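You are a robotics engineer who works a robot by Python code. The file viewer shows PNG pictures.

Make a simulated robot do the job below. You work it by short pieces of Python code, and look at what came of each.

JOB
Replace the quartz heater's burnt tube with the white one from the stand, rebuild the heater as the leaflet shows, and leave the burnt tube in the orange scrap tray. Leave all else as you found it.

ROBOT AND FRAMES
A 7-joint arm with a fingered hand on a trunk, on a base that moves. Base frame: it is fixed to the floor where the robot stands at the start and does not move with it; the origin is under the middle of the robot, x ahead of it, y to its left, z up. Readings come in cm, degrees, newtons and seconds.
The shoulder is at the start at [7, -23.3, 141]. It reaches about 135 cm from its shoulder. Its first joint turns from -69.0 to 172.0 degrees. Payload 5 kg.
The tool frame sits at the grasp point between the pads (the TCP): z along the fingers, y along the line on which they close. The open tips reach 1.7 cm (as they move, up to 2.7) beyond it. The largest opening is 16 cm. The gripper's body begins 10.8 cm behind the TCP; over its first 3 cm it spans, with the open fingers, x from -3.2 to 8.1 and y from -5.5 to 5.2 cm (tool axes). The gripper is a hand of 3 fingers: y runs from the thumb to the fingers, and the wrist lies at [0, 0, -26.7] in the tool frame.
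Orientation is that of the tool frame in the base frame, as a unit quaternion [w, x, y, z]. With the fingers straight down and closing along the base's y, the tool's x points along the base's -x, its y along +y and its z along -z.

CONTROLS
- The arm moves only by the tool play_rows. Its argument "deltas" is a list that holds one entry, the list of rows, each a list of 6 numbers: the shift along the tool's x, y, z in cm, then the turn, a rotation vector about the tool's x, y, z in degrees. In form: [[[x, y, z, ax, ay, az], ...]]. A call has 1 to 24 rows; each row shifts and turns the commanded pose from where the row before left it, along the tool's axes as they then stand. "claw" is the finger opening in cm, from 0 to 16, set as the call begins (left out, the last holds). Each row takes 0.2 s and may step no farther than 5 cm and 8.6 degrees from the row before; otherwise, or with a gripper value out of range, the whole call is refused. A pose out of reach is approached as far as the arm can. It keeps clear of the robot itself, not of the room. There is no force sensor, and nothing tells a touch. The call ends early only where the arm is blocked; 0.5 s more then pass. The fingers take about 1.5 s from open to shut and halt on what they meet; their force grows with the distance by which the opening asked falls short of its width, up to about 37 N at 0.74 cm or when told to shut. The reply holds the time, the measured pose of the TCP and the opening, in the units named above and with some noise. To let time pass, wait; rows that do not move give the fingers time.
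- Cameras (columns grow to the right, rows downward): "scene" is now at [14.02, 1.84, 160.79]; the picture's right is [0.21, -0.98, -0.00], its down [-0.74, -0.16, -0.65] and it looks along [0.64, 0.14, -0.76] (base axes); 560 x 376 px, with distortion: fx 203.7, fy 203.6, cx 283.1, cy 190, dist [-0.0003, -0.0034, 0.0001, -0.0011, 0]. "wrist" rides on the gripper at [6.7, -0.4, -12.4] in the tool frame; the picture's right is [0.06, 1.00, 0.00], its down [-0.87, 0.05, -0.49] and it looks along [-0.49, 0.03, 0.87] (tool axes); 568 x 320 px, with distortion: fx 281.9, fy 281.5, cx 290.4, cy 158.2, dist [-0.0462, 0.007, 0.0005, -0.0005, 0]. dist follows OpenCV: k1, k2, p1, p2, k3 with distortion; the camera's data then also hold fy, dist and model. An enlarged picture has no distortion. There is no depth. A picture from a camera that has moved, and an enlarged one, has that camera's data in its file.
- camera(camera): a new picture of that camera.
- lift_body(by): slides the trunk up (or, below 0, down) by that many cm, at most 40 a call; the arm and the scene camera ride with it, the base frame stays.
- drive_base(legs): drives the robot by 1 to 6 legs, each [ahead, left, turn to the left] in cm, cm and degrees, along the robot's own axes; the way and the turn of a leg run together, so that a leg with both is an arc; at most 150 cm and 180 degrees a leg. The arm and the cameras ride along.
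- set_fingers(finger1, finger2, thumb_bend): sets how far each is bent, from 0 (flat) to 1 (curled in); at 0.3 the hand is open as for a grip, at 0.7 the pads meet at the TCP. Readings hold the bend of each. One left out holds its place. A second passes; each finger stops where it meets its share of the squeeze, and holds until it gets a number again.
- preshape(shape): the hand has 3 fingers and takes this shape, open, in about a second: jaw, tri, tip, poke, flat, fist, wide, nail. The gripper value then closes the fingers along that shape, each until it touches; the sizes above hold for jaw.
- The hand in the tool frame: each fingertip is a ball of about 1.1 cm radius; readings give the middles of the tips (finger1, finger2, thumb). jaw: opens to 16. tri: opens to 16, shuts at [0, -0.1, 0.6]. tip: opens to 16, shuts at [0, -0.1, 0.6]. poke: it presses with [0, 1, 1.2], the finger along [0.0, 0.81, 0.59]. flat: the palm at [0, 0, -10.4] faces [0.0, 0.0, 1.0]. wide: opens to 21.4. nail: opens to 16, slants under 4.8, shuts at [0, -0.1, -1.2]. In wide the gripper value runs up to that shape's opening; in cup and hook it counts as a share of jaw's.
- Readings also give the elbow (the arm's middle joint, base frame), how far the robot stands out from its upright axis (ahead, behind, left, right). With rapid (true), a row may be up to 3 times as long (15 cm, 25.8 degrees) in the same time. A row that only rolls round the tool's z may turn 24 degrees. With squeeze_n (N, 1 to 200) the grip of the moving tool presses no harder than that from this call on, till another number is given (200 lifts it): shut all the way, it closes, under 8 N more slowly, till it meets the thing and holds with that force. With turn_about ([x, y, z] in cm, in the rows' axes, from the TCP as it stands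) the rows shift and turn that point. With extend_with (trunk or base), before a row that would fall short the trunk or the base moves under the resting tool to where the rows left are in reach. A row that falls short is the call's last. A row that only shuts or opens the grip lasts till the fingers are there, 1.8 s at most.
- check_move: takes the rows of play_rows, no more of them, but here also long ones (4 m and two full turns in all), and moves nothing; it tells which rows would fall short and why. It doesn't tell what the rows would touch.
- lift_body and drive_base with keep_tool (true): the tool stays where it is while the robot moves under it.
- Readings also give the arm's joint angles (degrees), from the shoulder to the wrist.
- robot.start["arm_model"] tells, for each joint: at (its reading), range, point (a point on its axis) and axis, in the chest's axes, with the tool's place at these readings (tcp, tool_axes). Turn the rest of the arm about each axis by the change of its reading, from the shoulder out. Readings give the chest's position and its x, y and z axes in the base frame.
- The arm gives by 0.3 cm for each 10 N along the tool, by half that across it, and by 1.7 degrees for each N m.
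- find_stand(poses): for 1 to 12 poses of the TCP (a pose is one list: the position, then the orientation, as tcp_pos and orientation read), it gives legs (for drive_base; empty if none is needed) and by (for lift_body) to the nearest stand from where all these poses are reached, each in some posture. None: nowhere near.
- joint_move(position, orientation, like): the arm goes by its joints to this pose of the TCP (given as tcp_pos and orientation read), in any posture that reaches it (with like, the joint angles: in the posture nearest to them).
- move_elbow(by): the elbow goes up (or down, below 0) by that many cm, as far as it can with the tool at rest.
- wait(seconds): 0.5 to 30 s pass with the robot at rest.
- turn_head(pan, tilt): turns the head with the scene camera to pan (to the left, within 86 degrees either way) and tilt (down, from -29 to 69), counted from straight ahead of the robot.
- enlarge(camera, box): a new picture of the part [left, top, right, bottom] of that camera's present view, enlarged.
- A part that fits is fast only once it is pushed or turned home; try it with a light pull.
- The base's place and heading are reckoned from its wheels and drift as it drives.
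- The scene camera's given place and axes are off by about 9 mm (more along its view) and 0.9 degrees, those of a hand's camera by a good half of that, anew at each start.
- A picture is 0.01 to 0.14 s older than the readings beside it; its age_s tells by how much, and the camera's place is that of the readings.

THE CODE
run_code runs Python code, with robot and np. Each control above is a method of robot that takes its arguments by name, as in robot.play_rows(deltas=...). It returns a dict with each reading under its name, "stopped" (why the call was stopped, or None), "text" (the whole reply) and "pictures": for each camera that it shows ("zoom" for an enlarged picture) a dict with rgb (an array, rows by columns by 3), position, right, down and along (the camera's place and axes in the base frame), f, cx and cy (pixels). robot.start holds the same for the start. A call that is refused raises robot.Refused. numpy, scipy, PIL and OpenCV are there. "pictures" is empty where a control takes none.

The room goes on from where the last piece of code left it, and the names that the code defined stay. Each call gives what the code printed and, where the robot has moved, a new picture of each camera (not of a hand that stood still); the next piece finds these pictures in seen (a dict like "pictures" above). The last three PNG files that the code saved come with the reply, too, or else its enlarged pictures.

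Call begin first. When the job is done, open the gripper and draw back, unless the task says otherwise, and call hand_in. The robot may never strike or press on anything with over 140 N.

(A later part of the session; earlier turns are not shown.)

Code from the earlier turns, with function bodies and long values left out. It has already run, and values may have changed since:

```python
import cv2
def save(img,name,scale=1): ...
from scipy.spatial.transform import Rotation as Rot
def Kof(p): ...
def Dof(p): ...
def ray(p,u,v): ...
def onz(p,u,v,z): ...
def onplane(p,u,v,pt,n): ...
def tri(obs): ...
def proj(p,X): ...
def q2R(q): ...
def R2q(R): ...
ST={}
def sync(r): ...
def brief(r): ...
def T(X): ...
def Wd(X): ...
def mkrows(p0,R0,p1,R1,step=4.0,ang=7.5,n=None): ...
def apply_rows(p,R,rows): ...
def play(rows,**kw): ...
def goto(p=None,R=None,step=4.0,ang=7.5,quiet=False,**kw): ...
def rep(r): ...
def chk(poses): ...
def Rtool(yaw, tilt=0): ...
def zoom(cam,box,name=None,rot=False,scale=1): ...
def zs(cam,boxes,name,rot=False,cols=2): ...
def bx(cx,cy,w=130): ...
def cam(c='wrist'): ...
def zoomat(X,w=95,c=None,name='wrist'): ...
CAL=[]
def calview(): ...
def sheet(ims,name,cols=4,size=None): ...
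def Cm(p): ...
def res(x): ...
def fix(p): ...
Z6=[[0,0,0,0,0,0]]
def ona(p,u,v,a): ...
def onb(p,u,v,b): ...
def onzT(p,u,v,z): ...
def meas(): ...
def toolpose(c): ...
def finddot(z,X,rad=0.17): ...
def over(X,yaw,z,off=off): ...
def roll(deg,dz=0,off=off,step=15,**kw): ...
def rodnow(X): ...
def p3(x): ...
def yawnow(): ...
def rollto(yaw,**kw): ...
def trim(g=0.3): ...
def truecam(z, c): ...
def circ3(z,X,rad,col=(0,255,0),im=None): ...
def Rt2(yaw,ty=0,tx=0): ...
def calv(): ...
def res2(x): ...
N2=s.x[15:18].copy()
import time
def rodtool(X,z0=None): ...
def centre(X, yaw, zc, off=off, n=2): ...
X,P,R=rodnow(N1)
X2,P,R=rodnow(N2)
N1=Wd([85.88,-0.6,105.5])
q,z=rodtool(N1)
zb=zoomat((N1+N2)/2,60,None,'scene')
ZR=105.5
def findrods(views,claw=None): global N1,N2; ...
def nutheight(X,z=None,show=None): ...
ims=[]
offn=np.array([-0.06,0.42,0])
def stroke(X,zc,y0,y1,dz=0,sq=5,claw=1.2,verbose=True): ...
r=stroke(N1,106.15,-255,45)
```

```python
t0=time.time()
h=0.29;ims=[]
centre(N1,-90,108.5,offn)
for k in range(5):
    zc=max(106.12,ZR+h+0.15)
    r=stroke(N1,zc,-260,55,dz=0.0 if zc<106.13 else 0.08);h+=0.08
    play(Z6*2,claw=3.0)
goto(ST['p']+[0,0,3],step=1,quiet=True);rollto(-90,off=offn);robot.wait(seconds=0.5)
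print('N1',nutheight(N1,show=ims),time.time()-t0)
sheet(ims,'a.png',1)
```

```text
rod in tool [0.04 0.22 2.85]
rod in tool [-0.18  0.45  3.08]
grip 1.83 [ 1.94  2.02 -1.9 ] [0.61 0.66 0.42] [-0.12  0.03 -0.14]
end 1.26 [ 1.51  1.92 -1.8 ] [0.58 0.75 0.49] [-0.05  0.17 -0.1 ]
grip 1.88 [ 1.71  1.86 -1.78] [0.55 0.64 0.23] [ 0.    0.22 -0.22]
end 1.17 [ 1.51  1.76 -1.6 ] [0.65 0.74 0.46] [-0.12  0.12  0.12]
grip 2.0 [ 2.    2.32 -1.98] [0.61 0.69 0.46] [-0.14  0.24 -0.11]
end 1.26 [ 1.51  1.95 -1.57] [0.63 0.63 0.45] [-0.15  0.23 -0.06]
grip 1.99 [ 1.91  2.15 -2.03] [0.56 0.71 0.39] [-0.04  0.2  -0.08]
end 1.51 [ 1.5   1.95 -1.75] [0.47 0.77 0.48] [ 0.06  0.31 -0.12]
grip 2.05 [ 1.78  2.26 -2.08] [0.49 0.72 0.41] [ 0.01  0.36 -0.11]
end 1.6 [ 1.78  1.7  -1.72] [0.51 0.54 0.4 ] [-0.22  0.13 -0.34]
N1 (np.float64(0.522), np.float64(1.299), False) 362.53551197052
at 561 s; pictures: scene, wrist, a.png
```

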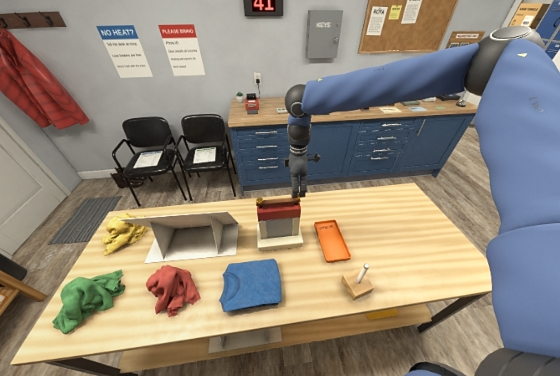

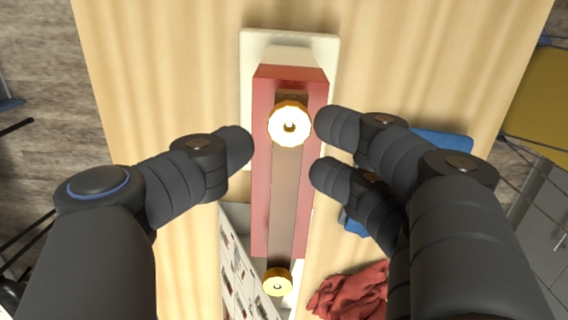

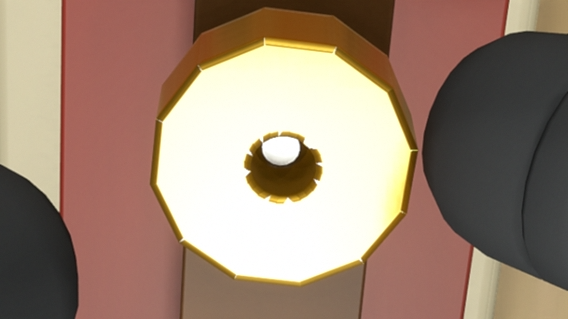

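```python
ST['p']=ST['p']+Wd([-0.08,0.18,-0.08])
def roll(deg,dz=0,off=off,step=15,**kw):
    if abs(deg)<1e-6: return None
    n=max(1,int(np.ceil(abs(deg)/step)));a=-deg/n
    Rz=Rot.from_euler('z',a,degrees=True).as_matrix();d=off-Rz@off
    if abs(a)>8.5: kw['rapid']=True
    return play([[float(d[0]),float(d[1]),-dz/n,0,0,a]]*n,**kw)
def rollto(yaw,step=7.5,**kw): return roll(yaw-yawnow(),step=step,**kw)
t0=time.time()
rollto(-260,step=20,off=offn,claw=3.0)
goto(*over(N1,-260,106.15,offn),step=1,quiet=True)
r=play(Z6*5,claw=0.9,squeeze_n=6);print(r['finger_gap'],r['fingertips'])
ims=[zoomat(N1,110)['rgb']]
for k in range(5):
    r=roll(63,off=offn,step=16);print(r['finger_gap'],r['fingertips'],T(np.array(r['tcp_pos'])-ST['p']),r['time']);ims.append(zoomat(N1,110)['rgb'])
sheet(ims,'a.png',2);print(time.time()-t0)
```

```text
1.24 [[1.52, 1.53, 0.57], [-1.48, 1.7, 0.77], [-0.01, -1.74, 0.43]]
1.18 [[1.49, 1.25, 0.51], [-1.52, 1.65, 0.54], [-0.01, -1.74, 0.43]] [-0.  -0.  -0.1] 567.3
1.26 [[1.49, 1.55, 0.55], [-1.52, 1.65, 0.54], [-0.01, -1.74, 0.43]] [ 0.06  0.08 -0.18] 568.4
1.03 [[1.47, 1.61, 0.73], [-1.52, 1.55, 0.69], [-0.06, -1.58, 0.42]] [-0.02  0.14  0.03] 569.8
1.16 [[1.54, 1.52, 0.56], [-1.57, 1.65, 0.56], [-0.06, -1.58, 0.42]] [ 0.02  0.25 -0.1 ] 571.3
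0.99 [[1.46, 1.06, 0.46], [-1.49, 1.82, 0.71], [0.01, -1.57, 0.56]] [0.08 0.24 0.01] 573.7
65.5447850227356
at 574 s; pictures: scene, wrist, a.png
```

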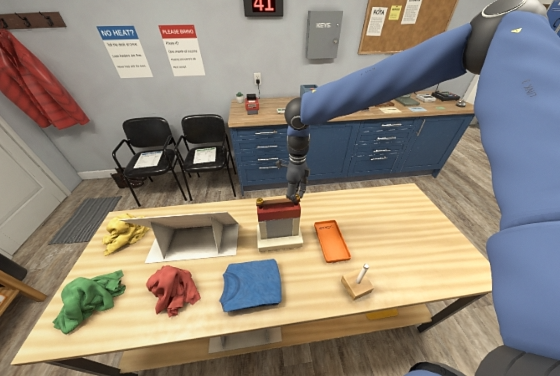

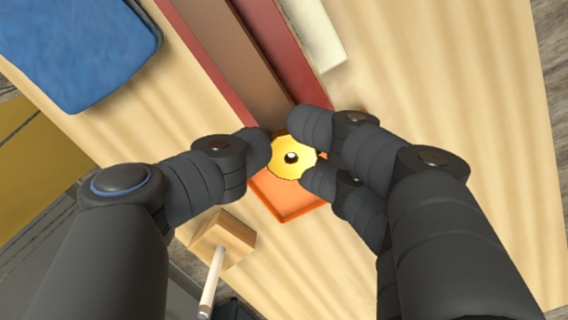

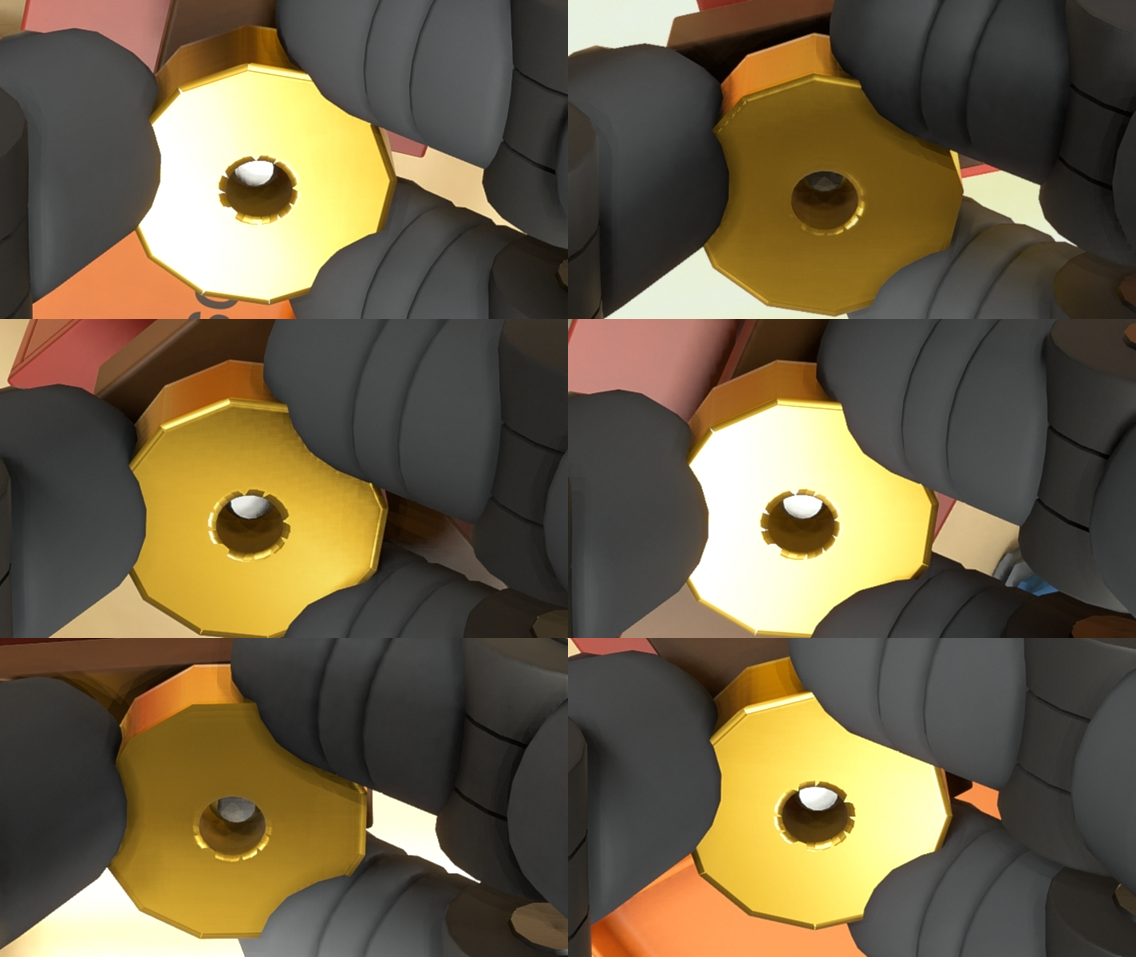

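```python
ims=[]
for k in range(4):
    r=goto(ST['p']+[0,0,0.2]);print(r['fingertips']);ims.append(zoomat(N1+[0,0,0.5+0.2*k],110)['rgb'])
sheet(ims,'a.png',2);save(zoomat(N1,60,None,'scene')['rgb'],'b.png')
```

```text
t 574.5 tcpT [ 85.59  -0.23 106.1 ] errT [-0.03  0.14 -0.25] errR [0.07 0.15 0.08] gap 1.01 j [114.4, 28.6, -127.3, 106.4, -60.5, 13.5, -160.7] elbT [ 64.78 -32.29 161.91]
[[1.46, 1.06, 0.46], [-1.44, 1.82, 0.73], [0.02, -1.52, 0.42]]
t 575.2 tcpT [ 85.68  -0.36 106.42] errT [ 0.07  0.02 -0.13] errR [0.11 0.04 0.08] gap 0.97 j [114.6, 28.7, -127.2, 106.4, -60.6, 13.7, -160.7] elbT [ 64.38 -32.54 161.99]
[[1.46, 1.06, 0.46], [-1.44, 1.82, 0.73], [0.02, -1.52, 0.42]]
t 575.9 tcpT [ 85.59  -0.17 106.51] errT [-0.02  0.2  -0.24] errR [0.11 0.04 0.08] gap 0.97 j [114.7, 28.8, -127.1, 106.5, -60.7, 13.7, -160.6] elbT [ 64.5  -32.51 162.22]
[[1.5, 1.19, 0.5], [-1.44, 1.82, 0.73], [0.02, -1.52, 0.42]]
t 576.6 tcpT [ 85.6   -0.14 106.78] errT [-0.02  0.24 -0.17] errR [0.11 0.04 0.08] gap 0.95 j [114.9, 28.8, -127.1, 106.6, -60.8, 13.8, -160.6] elbT [ 64.43 -32.29 162.39]
[[1.5, 1.19, 0.5], [-1.44, 1.82, 0.73], [0.01, -1.56, 0.51]]
at 577 s; pictures: scene, wrist, a.png, b.png
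```

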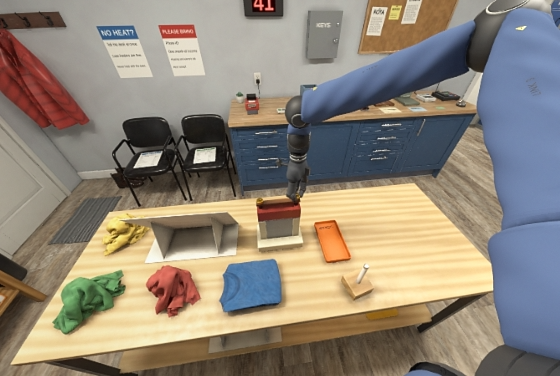

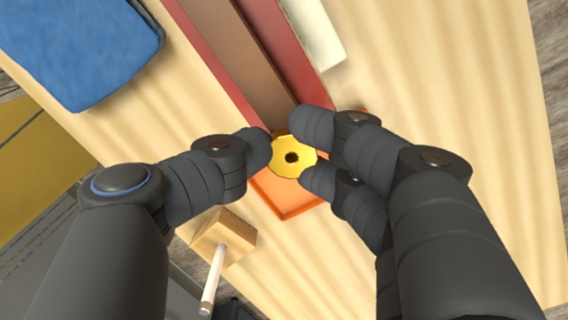

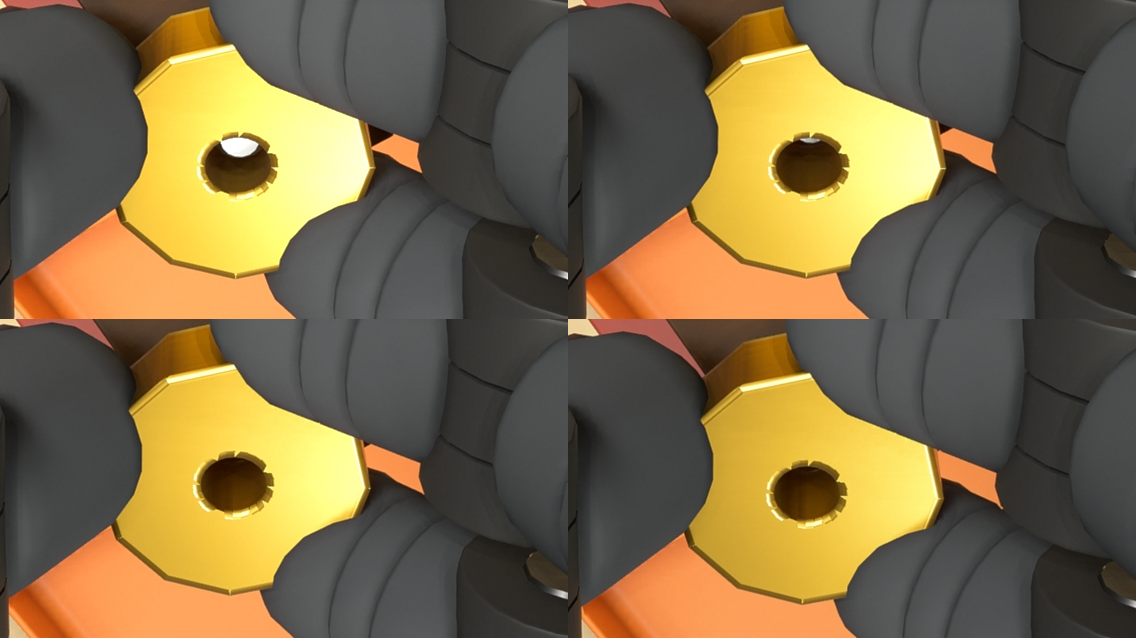

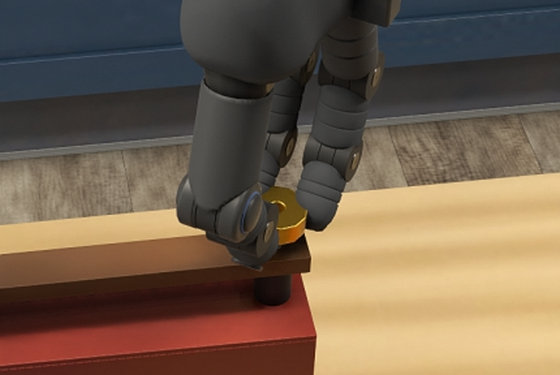

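```python
goto(ST['p']+[0,0,2.0],step=0.25)
ims=[cam()['rgb']]
goto(ST['p']+[0,0,4],step=1,quiet=True)
rollto(-90,step=7.5,off=offn);robot.wait(seconds=0.5)
c=cam();ims.append(c['rgb']);P,R=toolpose(c);zn=zoomat(P,110,fix(c))
goto(Wd([95,-31,108]),quiet=True,step=3);goto(Wd([95,-31,83]),step=3)
ims.append(cam()['rgb']);ims.append(zn['rgb'][:319]);ims=[cv2.resize(i,(568,320)) for i in ims]
sheet(ims,'a.png',2)
```

```text
t 578.7 tcpT [ 85.72  -0.26 108.84] errT [ 0.1   0.11 -0.11] errR [0.11 0.04 0.08] gap 0.96 j [116.2, 29.1, -126.4, 106.7, -61.8, 15.2, -160.7] elbT [ 63.84 -32.69 163.59]
t 590.1 tcpT [ 94.82 -30.75  82.98] errT [-0.18  0.25 -0.02] errR [-0.16  0.02  0.16] gap 1.01 j [91.0, 43.2, -124.6, 76.8, -56.9, 7.5, -54.3] elbT [ 60.68 -44.46 142.23]
at 590 s; pictures: scene, wrist, a.png
```

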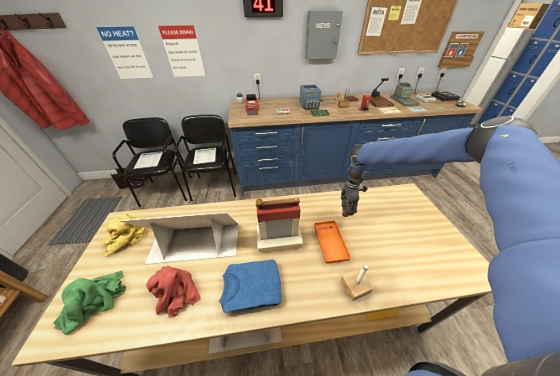

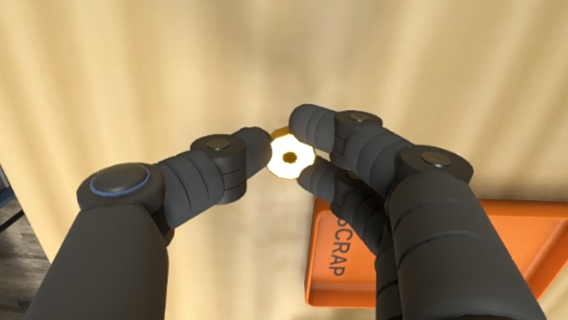

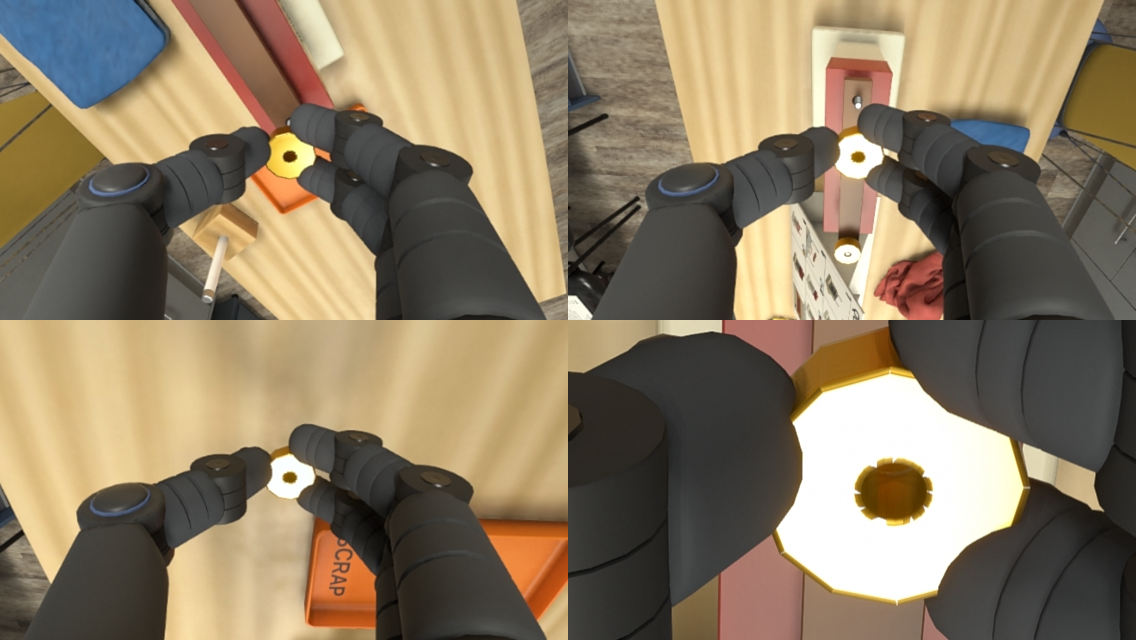

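```python
cf=fix(cam());print('tray corners',onzT(cf,314,199,79),onzT(cf,304,305,79))
goto(Wd([95,-33,80.2]),step=1,quiet=True)
def touch_down(zmin,step=0.2,thr=0.25,base=None):
    # lower in small steps until the reading lags the command
    es=[]
    while ST['p'][2]>zmin+1e-6:
        r=goto(ST['p']-[0,0,step],quiet=True);e=r['tcp_pos'][2]-ST['p'][2];es.append((round(ST['p'][2],2),round(e,2)))
        if base is None and len(es)>=2: base=np.mean([x[1] for x in es])
        if base is not None and e-base>thr: break
    print(es);return r
r=touch_down(78.2)
save(zoomat(ST['p'],60,None,'scene')['rgb'],'b.png');save(zoomat(ST['p'],130)['rgb'],'a.png')
```

```text
tray corners [ 92.33 -25.15  79.  ] [ 92.04 -12.3   79.  ]
[(np.float64(80.0), np.float64(-0.28)), (np.float64(79.8), np.float64(-0.23)), (np.float64(79.6), np.float64(-0.24)), (np.float64(79.4), np.float64(-0.2)), (np.float64(79.2), np.float64(-0.27)), (np.float64(79.0), np.float64(-0.11)), (np.float64(78.8), np.float64(0.11))]
at 595 s; pictures: scene, wrist, b.png, a.png
```

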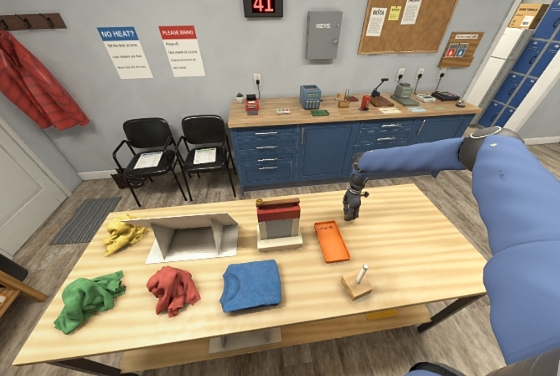

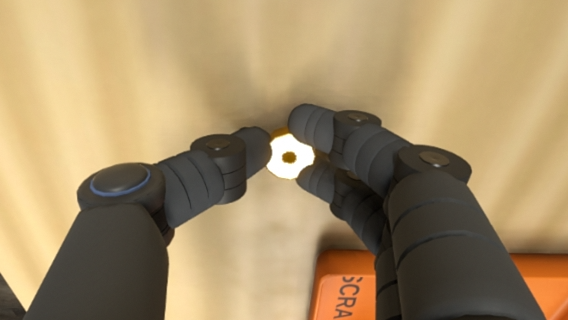

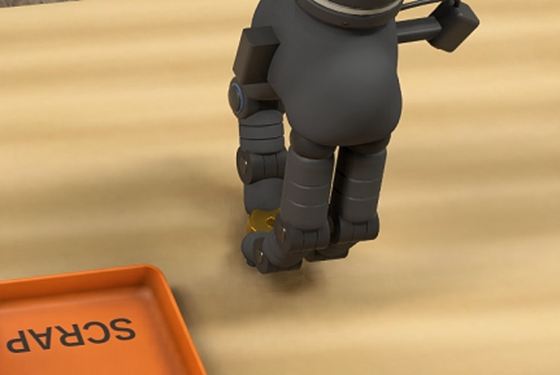

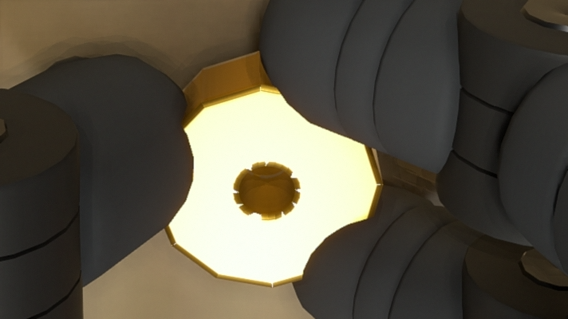

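```python
ST['p']=ST['p']+Wd([-0.05,0.1,-0.2]);ZT=76.85
goto([ST['p'][0],ST['p'][1],78.95],quiet=True)
ims=[]
for g in (1.5,1.9,2.4,3.4):
    r=play(Z6*2,claw=g);ims.append(zoomat(ST['p'],130)['rgb']);print(r['finger_gap'],r['fingertips'])
goto(ST['p']+[0,0,4],step=1);robot.wait(seconds=0.5)
PARK={'nut1':ST['p']+ST['R']@offn}
sheet(ims,'a.png',2)
```

```text
1.49 [[1.51, 1.39, 0.49], [-1.49, 1.86, 0.59], [0.02, -1.97, 0.41]]
1.95 [[1.49, 1.73, 0.48], [-1.52, 2.17, 0.63], [-0.01, -1.94, 0.37]]
2.24 [[1.5, 1.91, 0.57], [-1.48, 2.23, 0.62], [-0.08, -2.22, 0.36]]
3.62 [[1.51, 2.66, 0.66], [-1.4, 3.03, 0.62], [0.02, -2.87, 0.38]]
t 600.6 tcpT [ 94.95 -32.55  83.06] errT [-0.    0.35  0.11] errR [-0.18 -0.14  0.16] gap 3.59 j [90.6, 44.2, -124.1, 75.5, -57.2, 7.8, -56.3] elbT [ 59.97 -44.91 141.77]
at 601 s; pictures: scene, wrist, a.png
```

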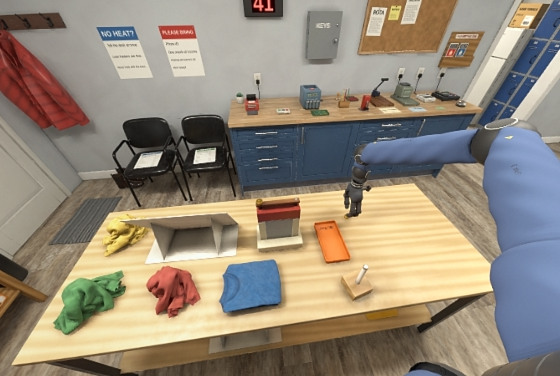

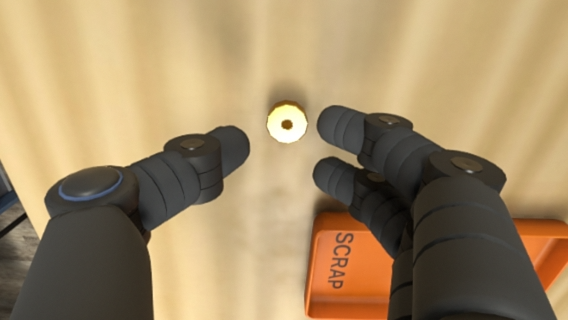

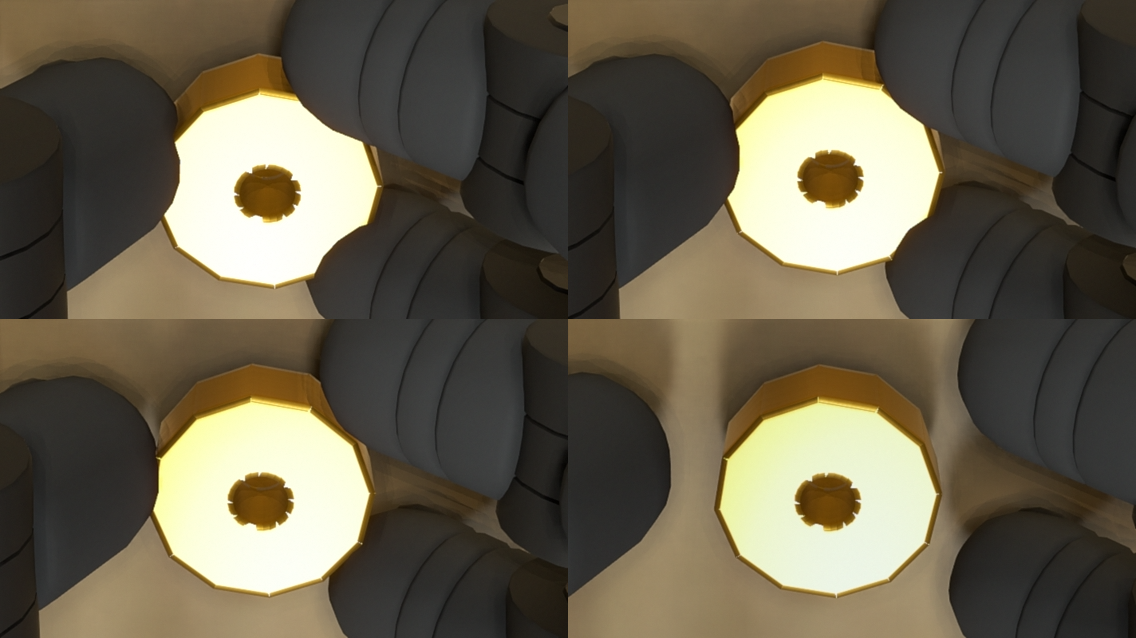

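```python
def trim(g=0.4,n=1):
    for i in range(n):
        robot.wait(seconds=0.5);P,R=toolpose(cam())
        ST['p']=ST['p']+g*(P-ST['p']);ST['R']=Rot.from_rotvec(g*Rot.from_matrix(R@ST['R'].T).as_rotvec()).as_matrix()@ST['R']
def go(p=None,R=None,**kw):
    r=goto(p,R,quiet=True,**kw);trim();return r
trim()
go(Wd([95,-31,112]),Rtool(-90));go(*over(N1,-90,111,offn))
findrods([(over(N1,-90,110)[0],-90),(over(N1,-90,112)[0],-90)])
zrod=zoomat(N1,95);
go(*over(N2,-90,110,offn));go(*over(N2,-90,109,offn))
o=[]
for yaw,zz in ((-90,108.5),(-135,108.5),(-45,108.5),(-108,108)):
    go(*over(N2,yaw,zz,offn));X,P,R=rodnow(N2);print(T(X),T(P-ST['p']));o.append(X)
N2=np.mean(o,0)
goto(*over(N2,-108,105.6,offn),step=0.8,claw=3.2)
r=play(Z6*5,claw=1.3,squeeze_n=5);print(r['finger_gap'],r['fingertips'])
ims=[zoomat(N2,130)['rgb']]
for k in range(3):
    r=roll(8,off=offn,step=4);print(r['finger_gap'],r['fingertips'],T(np.array(r['tcp_pos'])-ST['p']));ims.append(zoomat(N2,130)['rgb'])
sheet(ims,'a.png',2);save(zrod['rgb'],'b.png')
```

```text
2 [ 86.    -0.67 105.5 ] [0.01 0.01 0.  ]
2 [ 86.22  14.96 105.5 ] [0.02 0.04 0.  ]
[ 86.18  15.02 105.5 ] [-0.05  0.02  0.03]
[ 86.07  15.02 105.5 ] [-0.06  0.03  0.05]
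[ 86.06  14.91 105.5 ] [-0.04 -0.08 -0.02]
[ 86.12  14.98 105.5 ] [0.03 0.01 0.1 ]
t 623.4 tcpT [ 86.37  14.93 105.6 ] errT [-0.11  0.13 -0.  ] errR [-0.26 -0.01 -0.18] gap 3.2 j [106.8, 17.7, -115.8, 99.2, -67.6, 12.2, 8.7] elbT [ 70.42 -22.02 157.28]
1.86 [[1.54, 1.57, 0.62], [-1.48, 2.17, 0.63], [0.02, -1.94, 0.37]]
1.78 [[1.54, 1.57, 0.62], [-1.51, 1.95, 0.52], [-0.04, -1.78, 0.41]] [-0.04 -0.09  0.15]
1.68 [[1.51, 1.69, 0.65], [-1.53, 2.01, 0.59], [0.04, -1.92, 0.41]] [ 0.02 -0.07  0.27]
1.68 [[1.44, 1.8, 0.6], [-1.54, 2.06, 0.62], [0.04, -1.92, 0.41]] [ 0.06 -0.23  0.33]
at 629 s; pictures: scene, wrist, a.png, b.png
```

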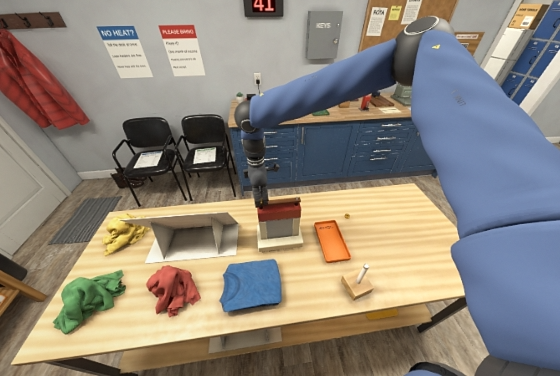

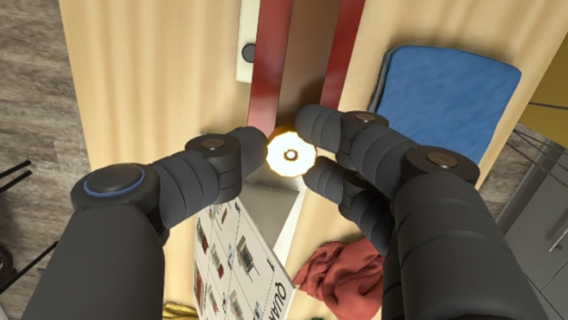

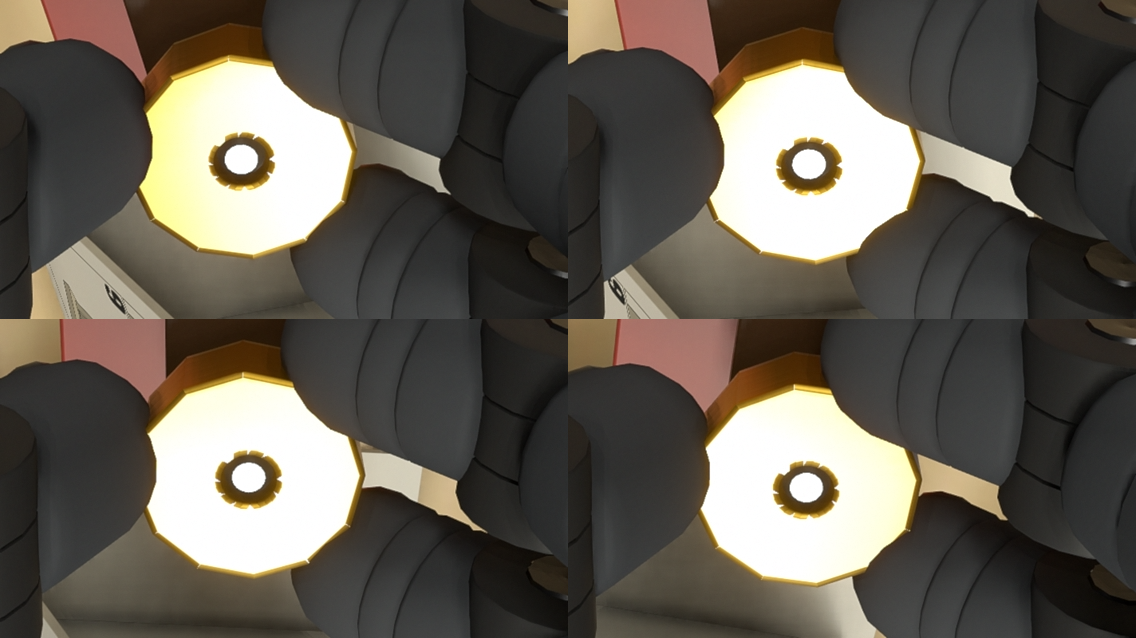

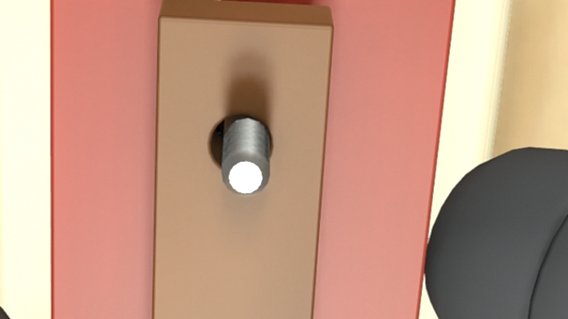

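```python
play(Z6*2,claw=3.0)
def stroke(X,zc,y0,y1,dz=0,sq=4,claw=1.3,verbose=True,step=12):
    goto(*over(X,yawnow(),zc+0.15,offn),step=1,quiet=True,claw=3.1)
    rollto(y0,off=offn,step=20);trim(0.3)
    goto(*over(X,y0,zc,offn),step=1,quiet=True)
    r=play(Z6*5,claw=claw,squeeze_n=sq);t=np.array(r['fingertips'])
    if verbose: print('grip',r['finger_gap'],t[:,1],t[:,2],T(np.array(r['tcp_pos'])-ST['p']))
    if min(t[0,1],t[1,1])<1.0 or t[2,1]>-1.4: raise RuntimeError('odd grip')
    r=roll(y1-y0,dz=dz,off=offn,step=step);t=np.array(r['fingertips'])
    if verbose: print('end',r['finger_gap'],t[:,1],t[:,2],T(np.array(r['tcp_pos'])-ST['p']))
    return r
t0=time.time();ims=[]
for k in range(3):
    stroke(N2,106.08,-260,50);ims.append(zoomat(N2,110)['rgb']);play(Z6*2,claw=3.1)
goto(ST['p']+[0,0,2.5],step=1,quiet=True);rollto(-90,off=offn,step=20);robot.wait(seconds=0.6)
print('N2',nutheight(N2,show=ims),time.time()-t0)
sheet(ims,'a.png',2)
```

```text
grip 1.98 [ 2.04  1.97 -2.18] [0.52 0.58 0.45] [ 0.1  -0.08 -0.1 ]
end 1.51 [ 1.73  1.61 -1.86] [0.6  0.62 0.33] [-0.12 -0.2  -0.09]
grip 1.7 [ 1.98  2.11 -2.11] [0.66 0.69 0.5 ] [-0.04 -0.03 -0.1 ]
end 1.31 [ 1.64  1.73 -1.96] [0.66 0.61 0.47] [-0.44 -0.17  0.16]
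grip 1.31 [ 1.72  1.27 -1.81] [0.63 0.47 0.44] [-0.07  0.15  0.37]
end 1.37 [ 1.63  1.69 -1.87] [0.58 0.57 0.5 ] [-0.26 -0.03  0.04]
N2 None 208.82247972488403
at 682 s; pictures: scene, wrist, a.png
```

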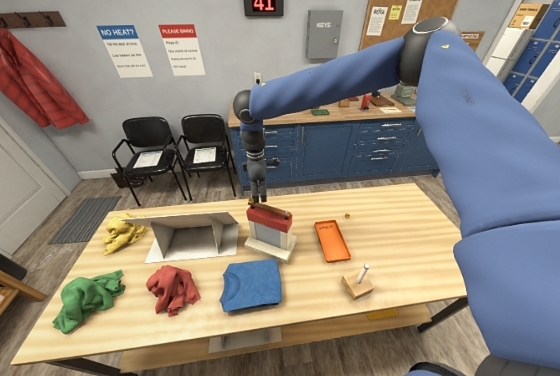

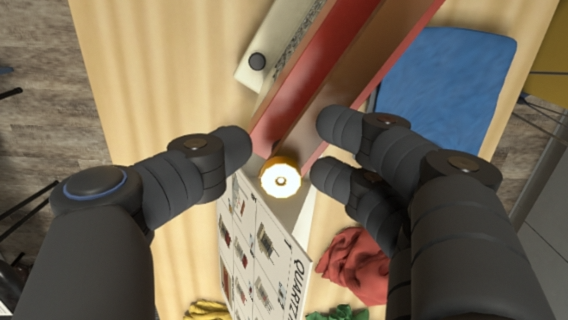

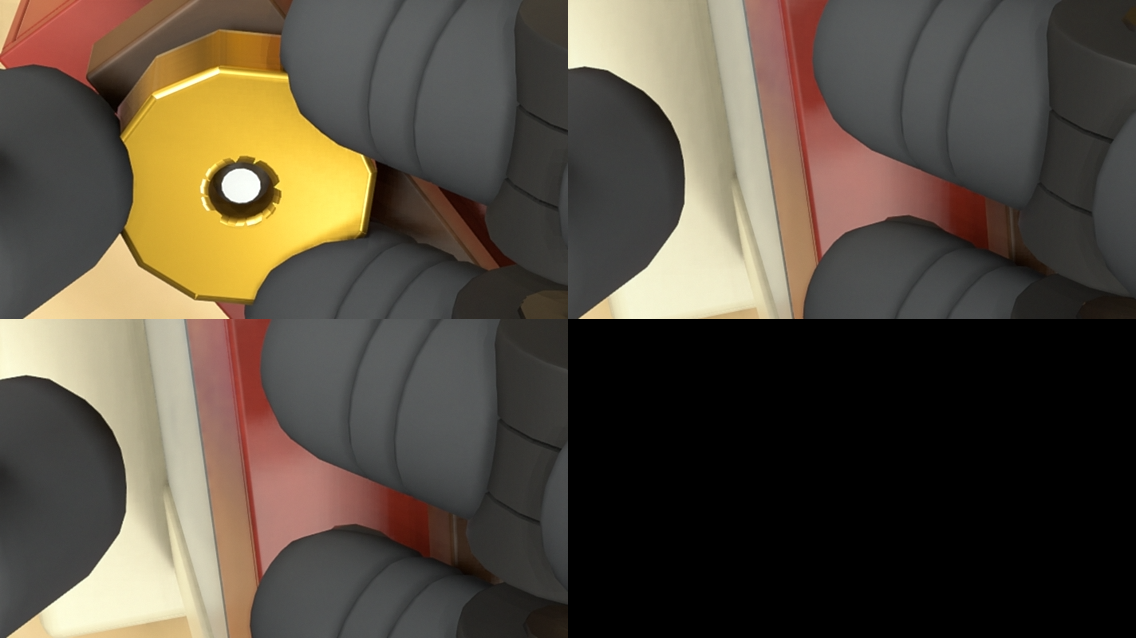

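```python
goto(ST['p']+[0,0,8],step=2,quiet=True,claw=14)
goto(Wd([86,3,118]),Rtool(-90));robot.wait(seconds=0.6)
cf=fix(cam());save(cf['rgb'],'a.png',2)
sb=zoomat(Wd([86,12,88]),170,None,'scene');save(sb['rgb'],'b.png',1.8)
```

```text
t 684.5 tcpT [ 85.85   3.   118.01] errT [-0.15 -0.    0.01] errR [ 0.18  0.14 -0.41] gap 13.91 j [119.1, 28.2, -118.6, 105.4, -69.8, 20.7, -15.1] elbT [ 63.02 -31.63 166.19]
at 685 s; pictures: scene, wrist, a.png, b.png
```

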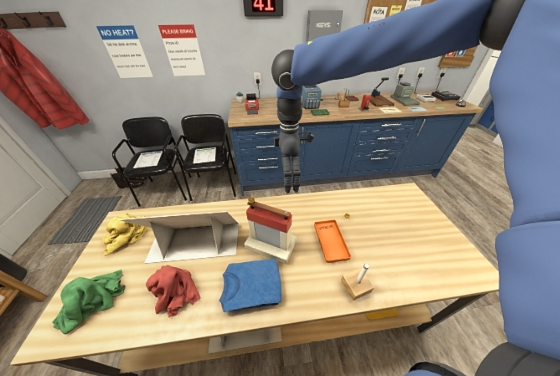

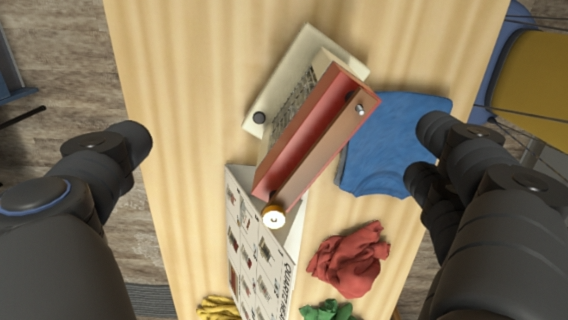

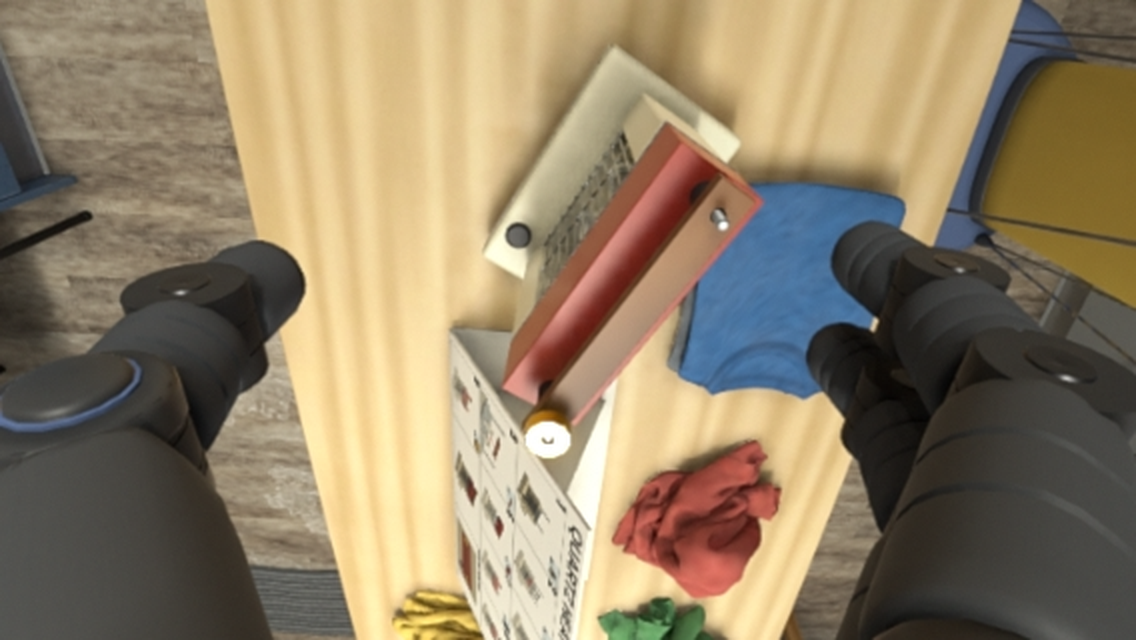

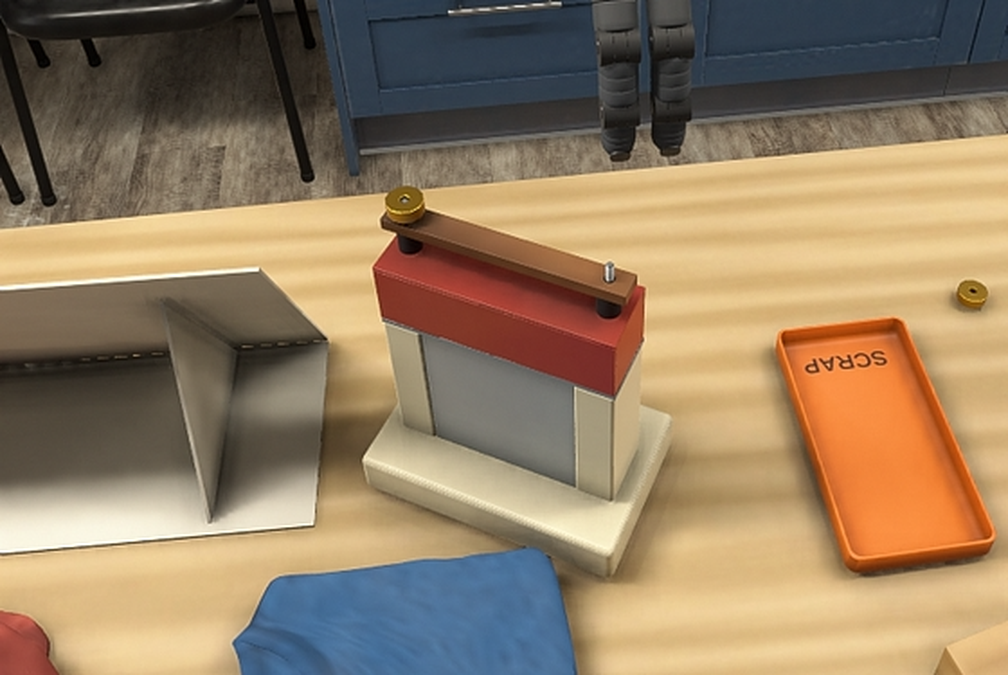

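```python
N1=onz(cf,362,112,ZR);N2=onz(cf,273.5,219,ZR);print(T(N1),T(N2))
findrods([(Wd([82,4,116]),-100),(Wd([82,6,115]),-122)])
def hpose():
    d=T(N2-N1);return T((N1+N2)/2),-np.degrees(np.arctan2(d[0],d[1]))
print(hpose())
for uv in [(307,22),(242,127),(370,72)]: print('base',onzT(cf,*uv,81.0))
c0=fix(CAL[0]['c'])
for uv in [(343,123),(326,205)]: print('old shirt',onzT(c0,*uv,79))
for uv in [(335,185),(451,98)]: print('shirt',onzT(cf,*uv,79))
goto(Wd([76,0,112]),Rtool(-122));robot.wait(seconds=0.6);c2=fix(cam());save(c2['rgb'],'a.png',2)
```

```text
[ 78.71   5.01 105.5 ] [ 86.78  18.46 105.5 ]
2 [ 78.68   4.95 105.5 ] [0.03 0.02 0.  ]
2 [ 86.71  18.4  105.5 ] [0.04 0.06 0.  ]
(array([ 82.69,  11.68, 105.5 ]), np.float64(-30.83923588352626))
base [83.02 -1.07 81.  ]
base [94.04 17.65 81.  ]
base [71.55  6.29 81.  ]
old shirt [73.31 10.49 79.  ]
old shirt [74.29 31.15 79.  ]
shirt [74.31 31.54 79.  ]
shirt [54.59 10.65 79.  ]
t 689.1 tcpT [ 75.72  -0.01 111.85] errT [-0.28 -0.01 -0.15] errR [-0.   0.  -0.7] gap 13.91 j [114.9, 35.5, -116.2, 120.5, -70.5, 11.4, 25.1] elbT [ 61.66 -38.04 161.24]
at 690 s; pictures: scene, wrist, a.png
```

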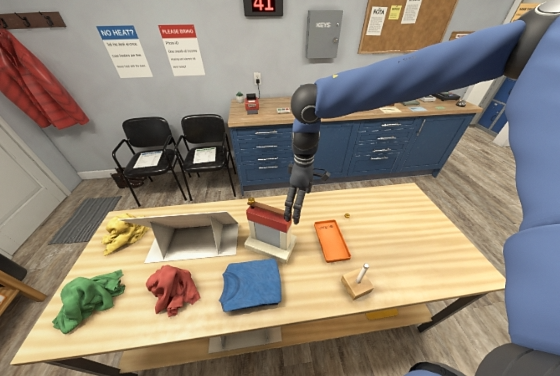

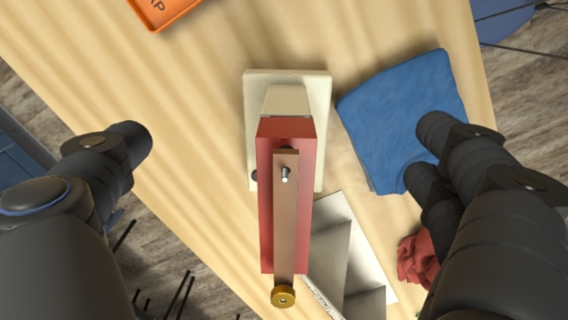

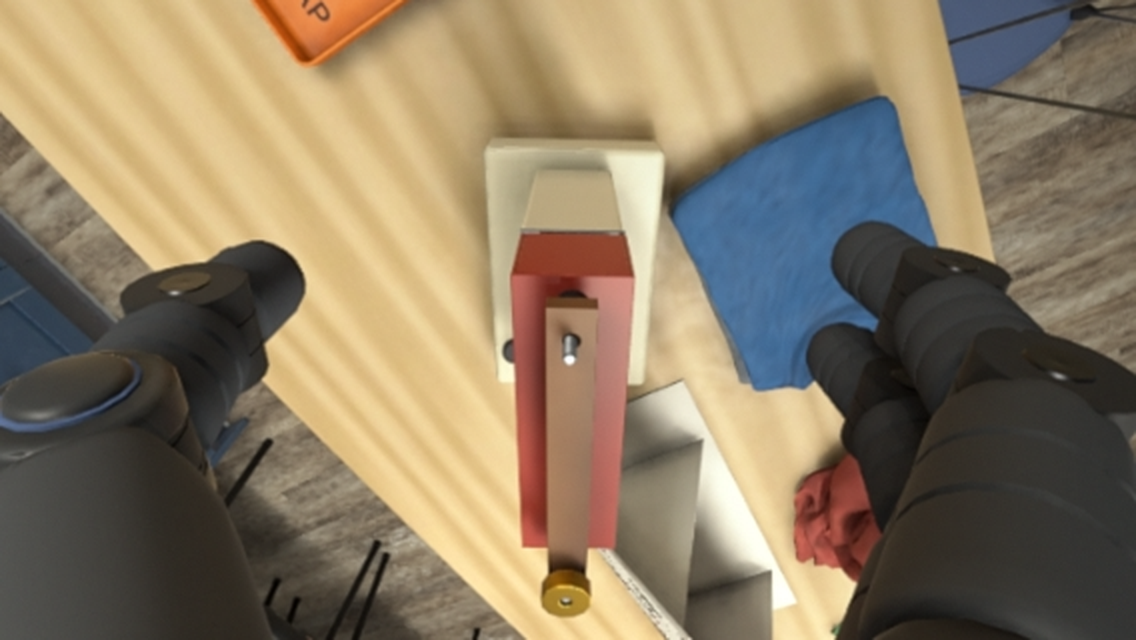

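```python
Cc,hy=hpose();u=np.array([-np.sin(np.radians(hy)),np.cos(np.radians(hy)),0]);H=np.r_[Cc[:2],80.0]-9.2*u;print(H,hy)
Rg=Rtool(-90+hy,-30)
chk([(Wd(H-10*u+[0,0,18]),Rg),(Wd(H-6*u+[0,0,2]),Rg),(Wd(H),Rg),(Wd([86.4,-0.8,80]),Rtool(-90,-30))])
go(Wd(H-10*u+[0,0,30]),Rtool(-90+hy,-15));go(Wd(H-8*u+[0,0,10]),Rg,claw=15);go(Wd(H-6*u+[0,0,1.5]),step=2)
a=cam();sb=zoomat(Wd(H),120,None,'scene');save(sb['rgb'],'b.png',1.5)
```

```text
[77.98  3.78 80.  ] -30.83923588352626
6 every row is in reach
fingertips at the last pose, as now bent (base frame): [[76.7, 15.5, 78.6], [76.0, 18.0, 80.1], [92.2, 20.1, 79.5]]
at 695 s; pictures: scene, wrist, b.png
```

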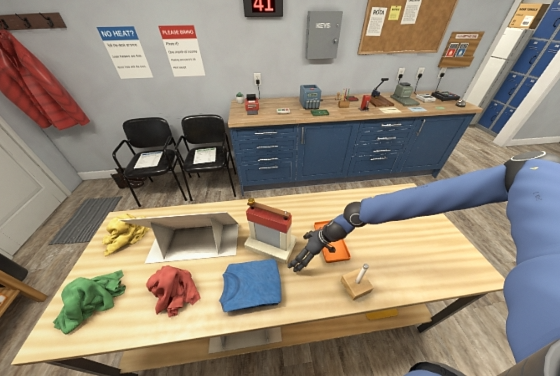

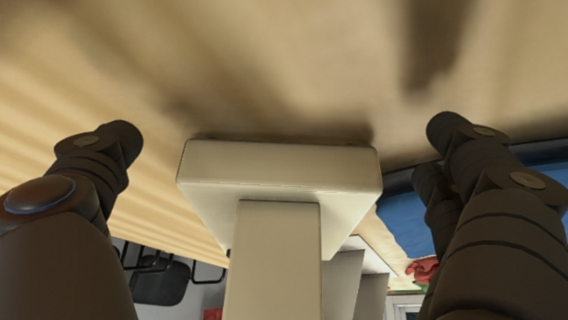

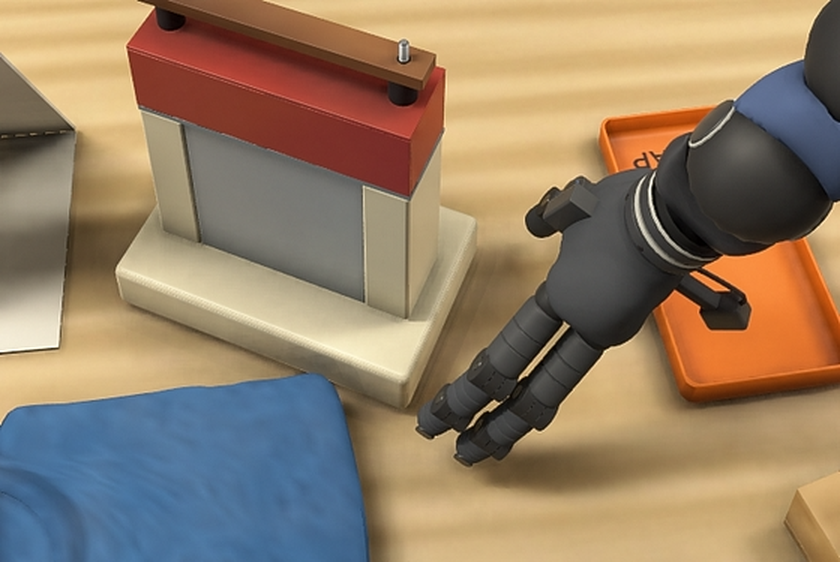

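```python
cf=fix(cam());L=onzT(cf,177,181,81);Rr=onzT(cf,383,190,81);print(L,Rr,np.linalg.norm(L-Rr),(L+Rr)/2,H-1.8*u)
n_=np.array([u[1],-u[0],0])
go(Wd(H-4*u),claw=14.4,step=1)
goto(Wd(H-0.5*u+0.1*n_),step=0.7)
ims=[zoomat(Wd(H),100,None,'scene')['rgb']]
r=play(Z6*5,claw=12.2,squeeze_n=30);rep(r);print(r['fingertips'])
ims.append(zoomat(Wd(H),100,None,'scene')['rgb']);sheet(ims,'a.png',2)
```

```text
[82.89 -1.11 81.  ] [71.3  5.9 81. ] 13.544849692430814 [77.1   2.39 81.  ] [77.05  2.23 80.  ]
t 698.0 tcpT [77.77  3.44 80.01] errT [-0.04  0.14  0.01] errR [-0.09  0.11 -0.15] gap 14.53 j [79.7, 46.3, -120.4, 111.9, -24.9, -19.2, -8.0] elbT [ 57.82 -46.29 134.52]
t 699.6 tcpT [77.77  3.45 80.03] errT [-0.04  0.15  0.03] errR [-0.01  0.11  0.03] gap 13.87 j [79.7, 46.3, -120.4, 111.8, -24.9, -18.9, -8.0] elbT [ 57.82 -46.29 134.52]
[[1.48, 7.87, 0.74], [-1.5, 7.94, 0.7], [0.01, -7.75, 0.67]]
at 700 s; pictures: scene, wrist, a.png
```

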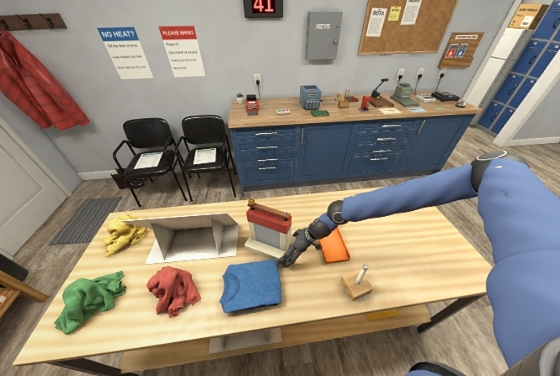

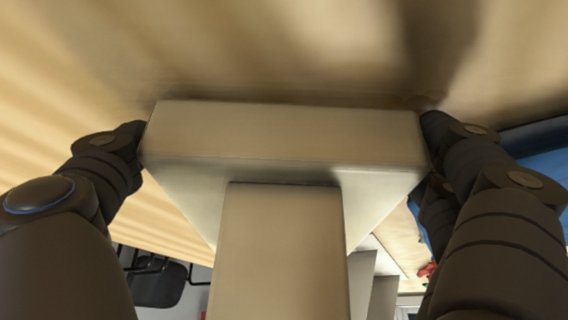

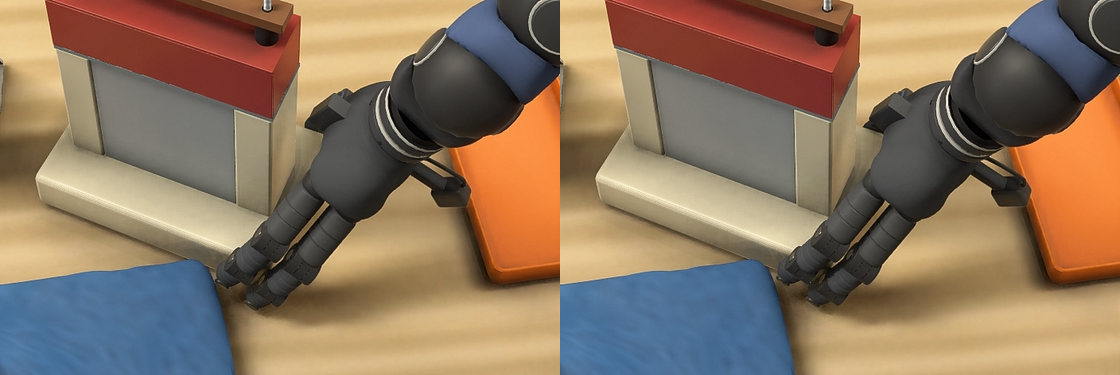

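```python
def rotz(a): return Rot.from_euler('z',a,degrees=True).as_matrix()
p=T(ST['p']);COR=p+21*u
for k in range(4):
    p=COR+rotz(2.5)@(p-COR);r=goto(Wd(p),rotz(2.5)@ST['R'],step=0.4,ang=1.3,quiet=(k<3))
print(r['fingertips'])
save(zoomat(Wd([82,8,88]),140,None,'scene')['rgb'],'a.png',1.5)
```

```text
t 703.6 tcpT [80.6   1.81 80.  ] errT [-0.5  0.1  0. ] errR [0.3  0.24 0.3 ] gap 13.81 j [81.3, 45.9, -120.6, 106.0, -26.1, -7.6, -17.9] elbT [ 58.31 -46.41 135.55]
[[1.46, 8.14, 0.54], [-1.44, 8.11, 0.64], [-0.01, -7.51, 0.65]]
at 704 s; pictures: scene, wrist, a.png
```

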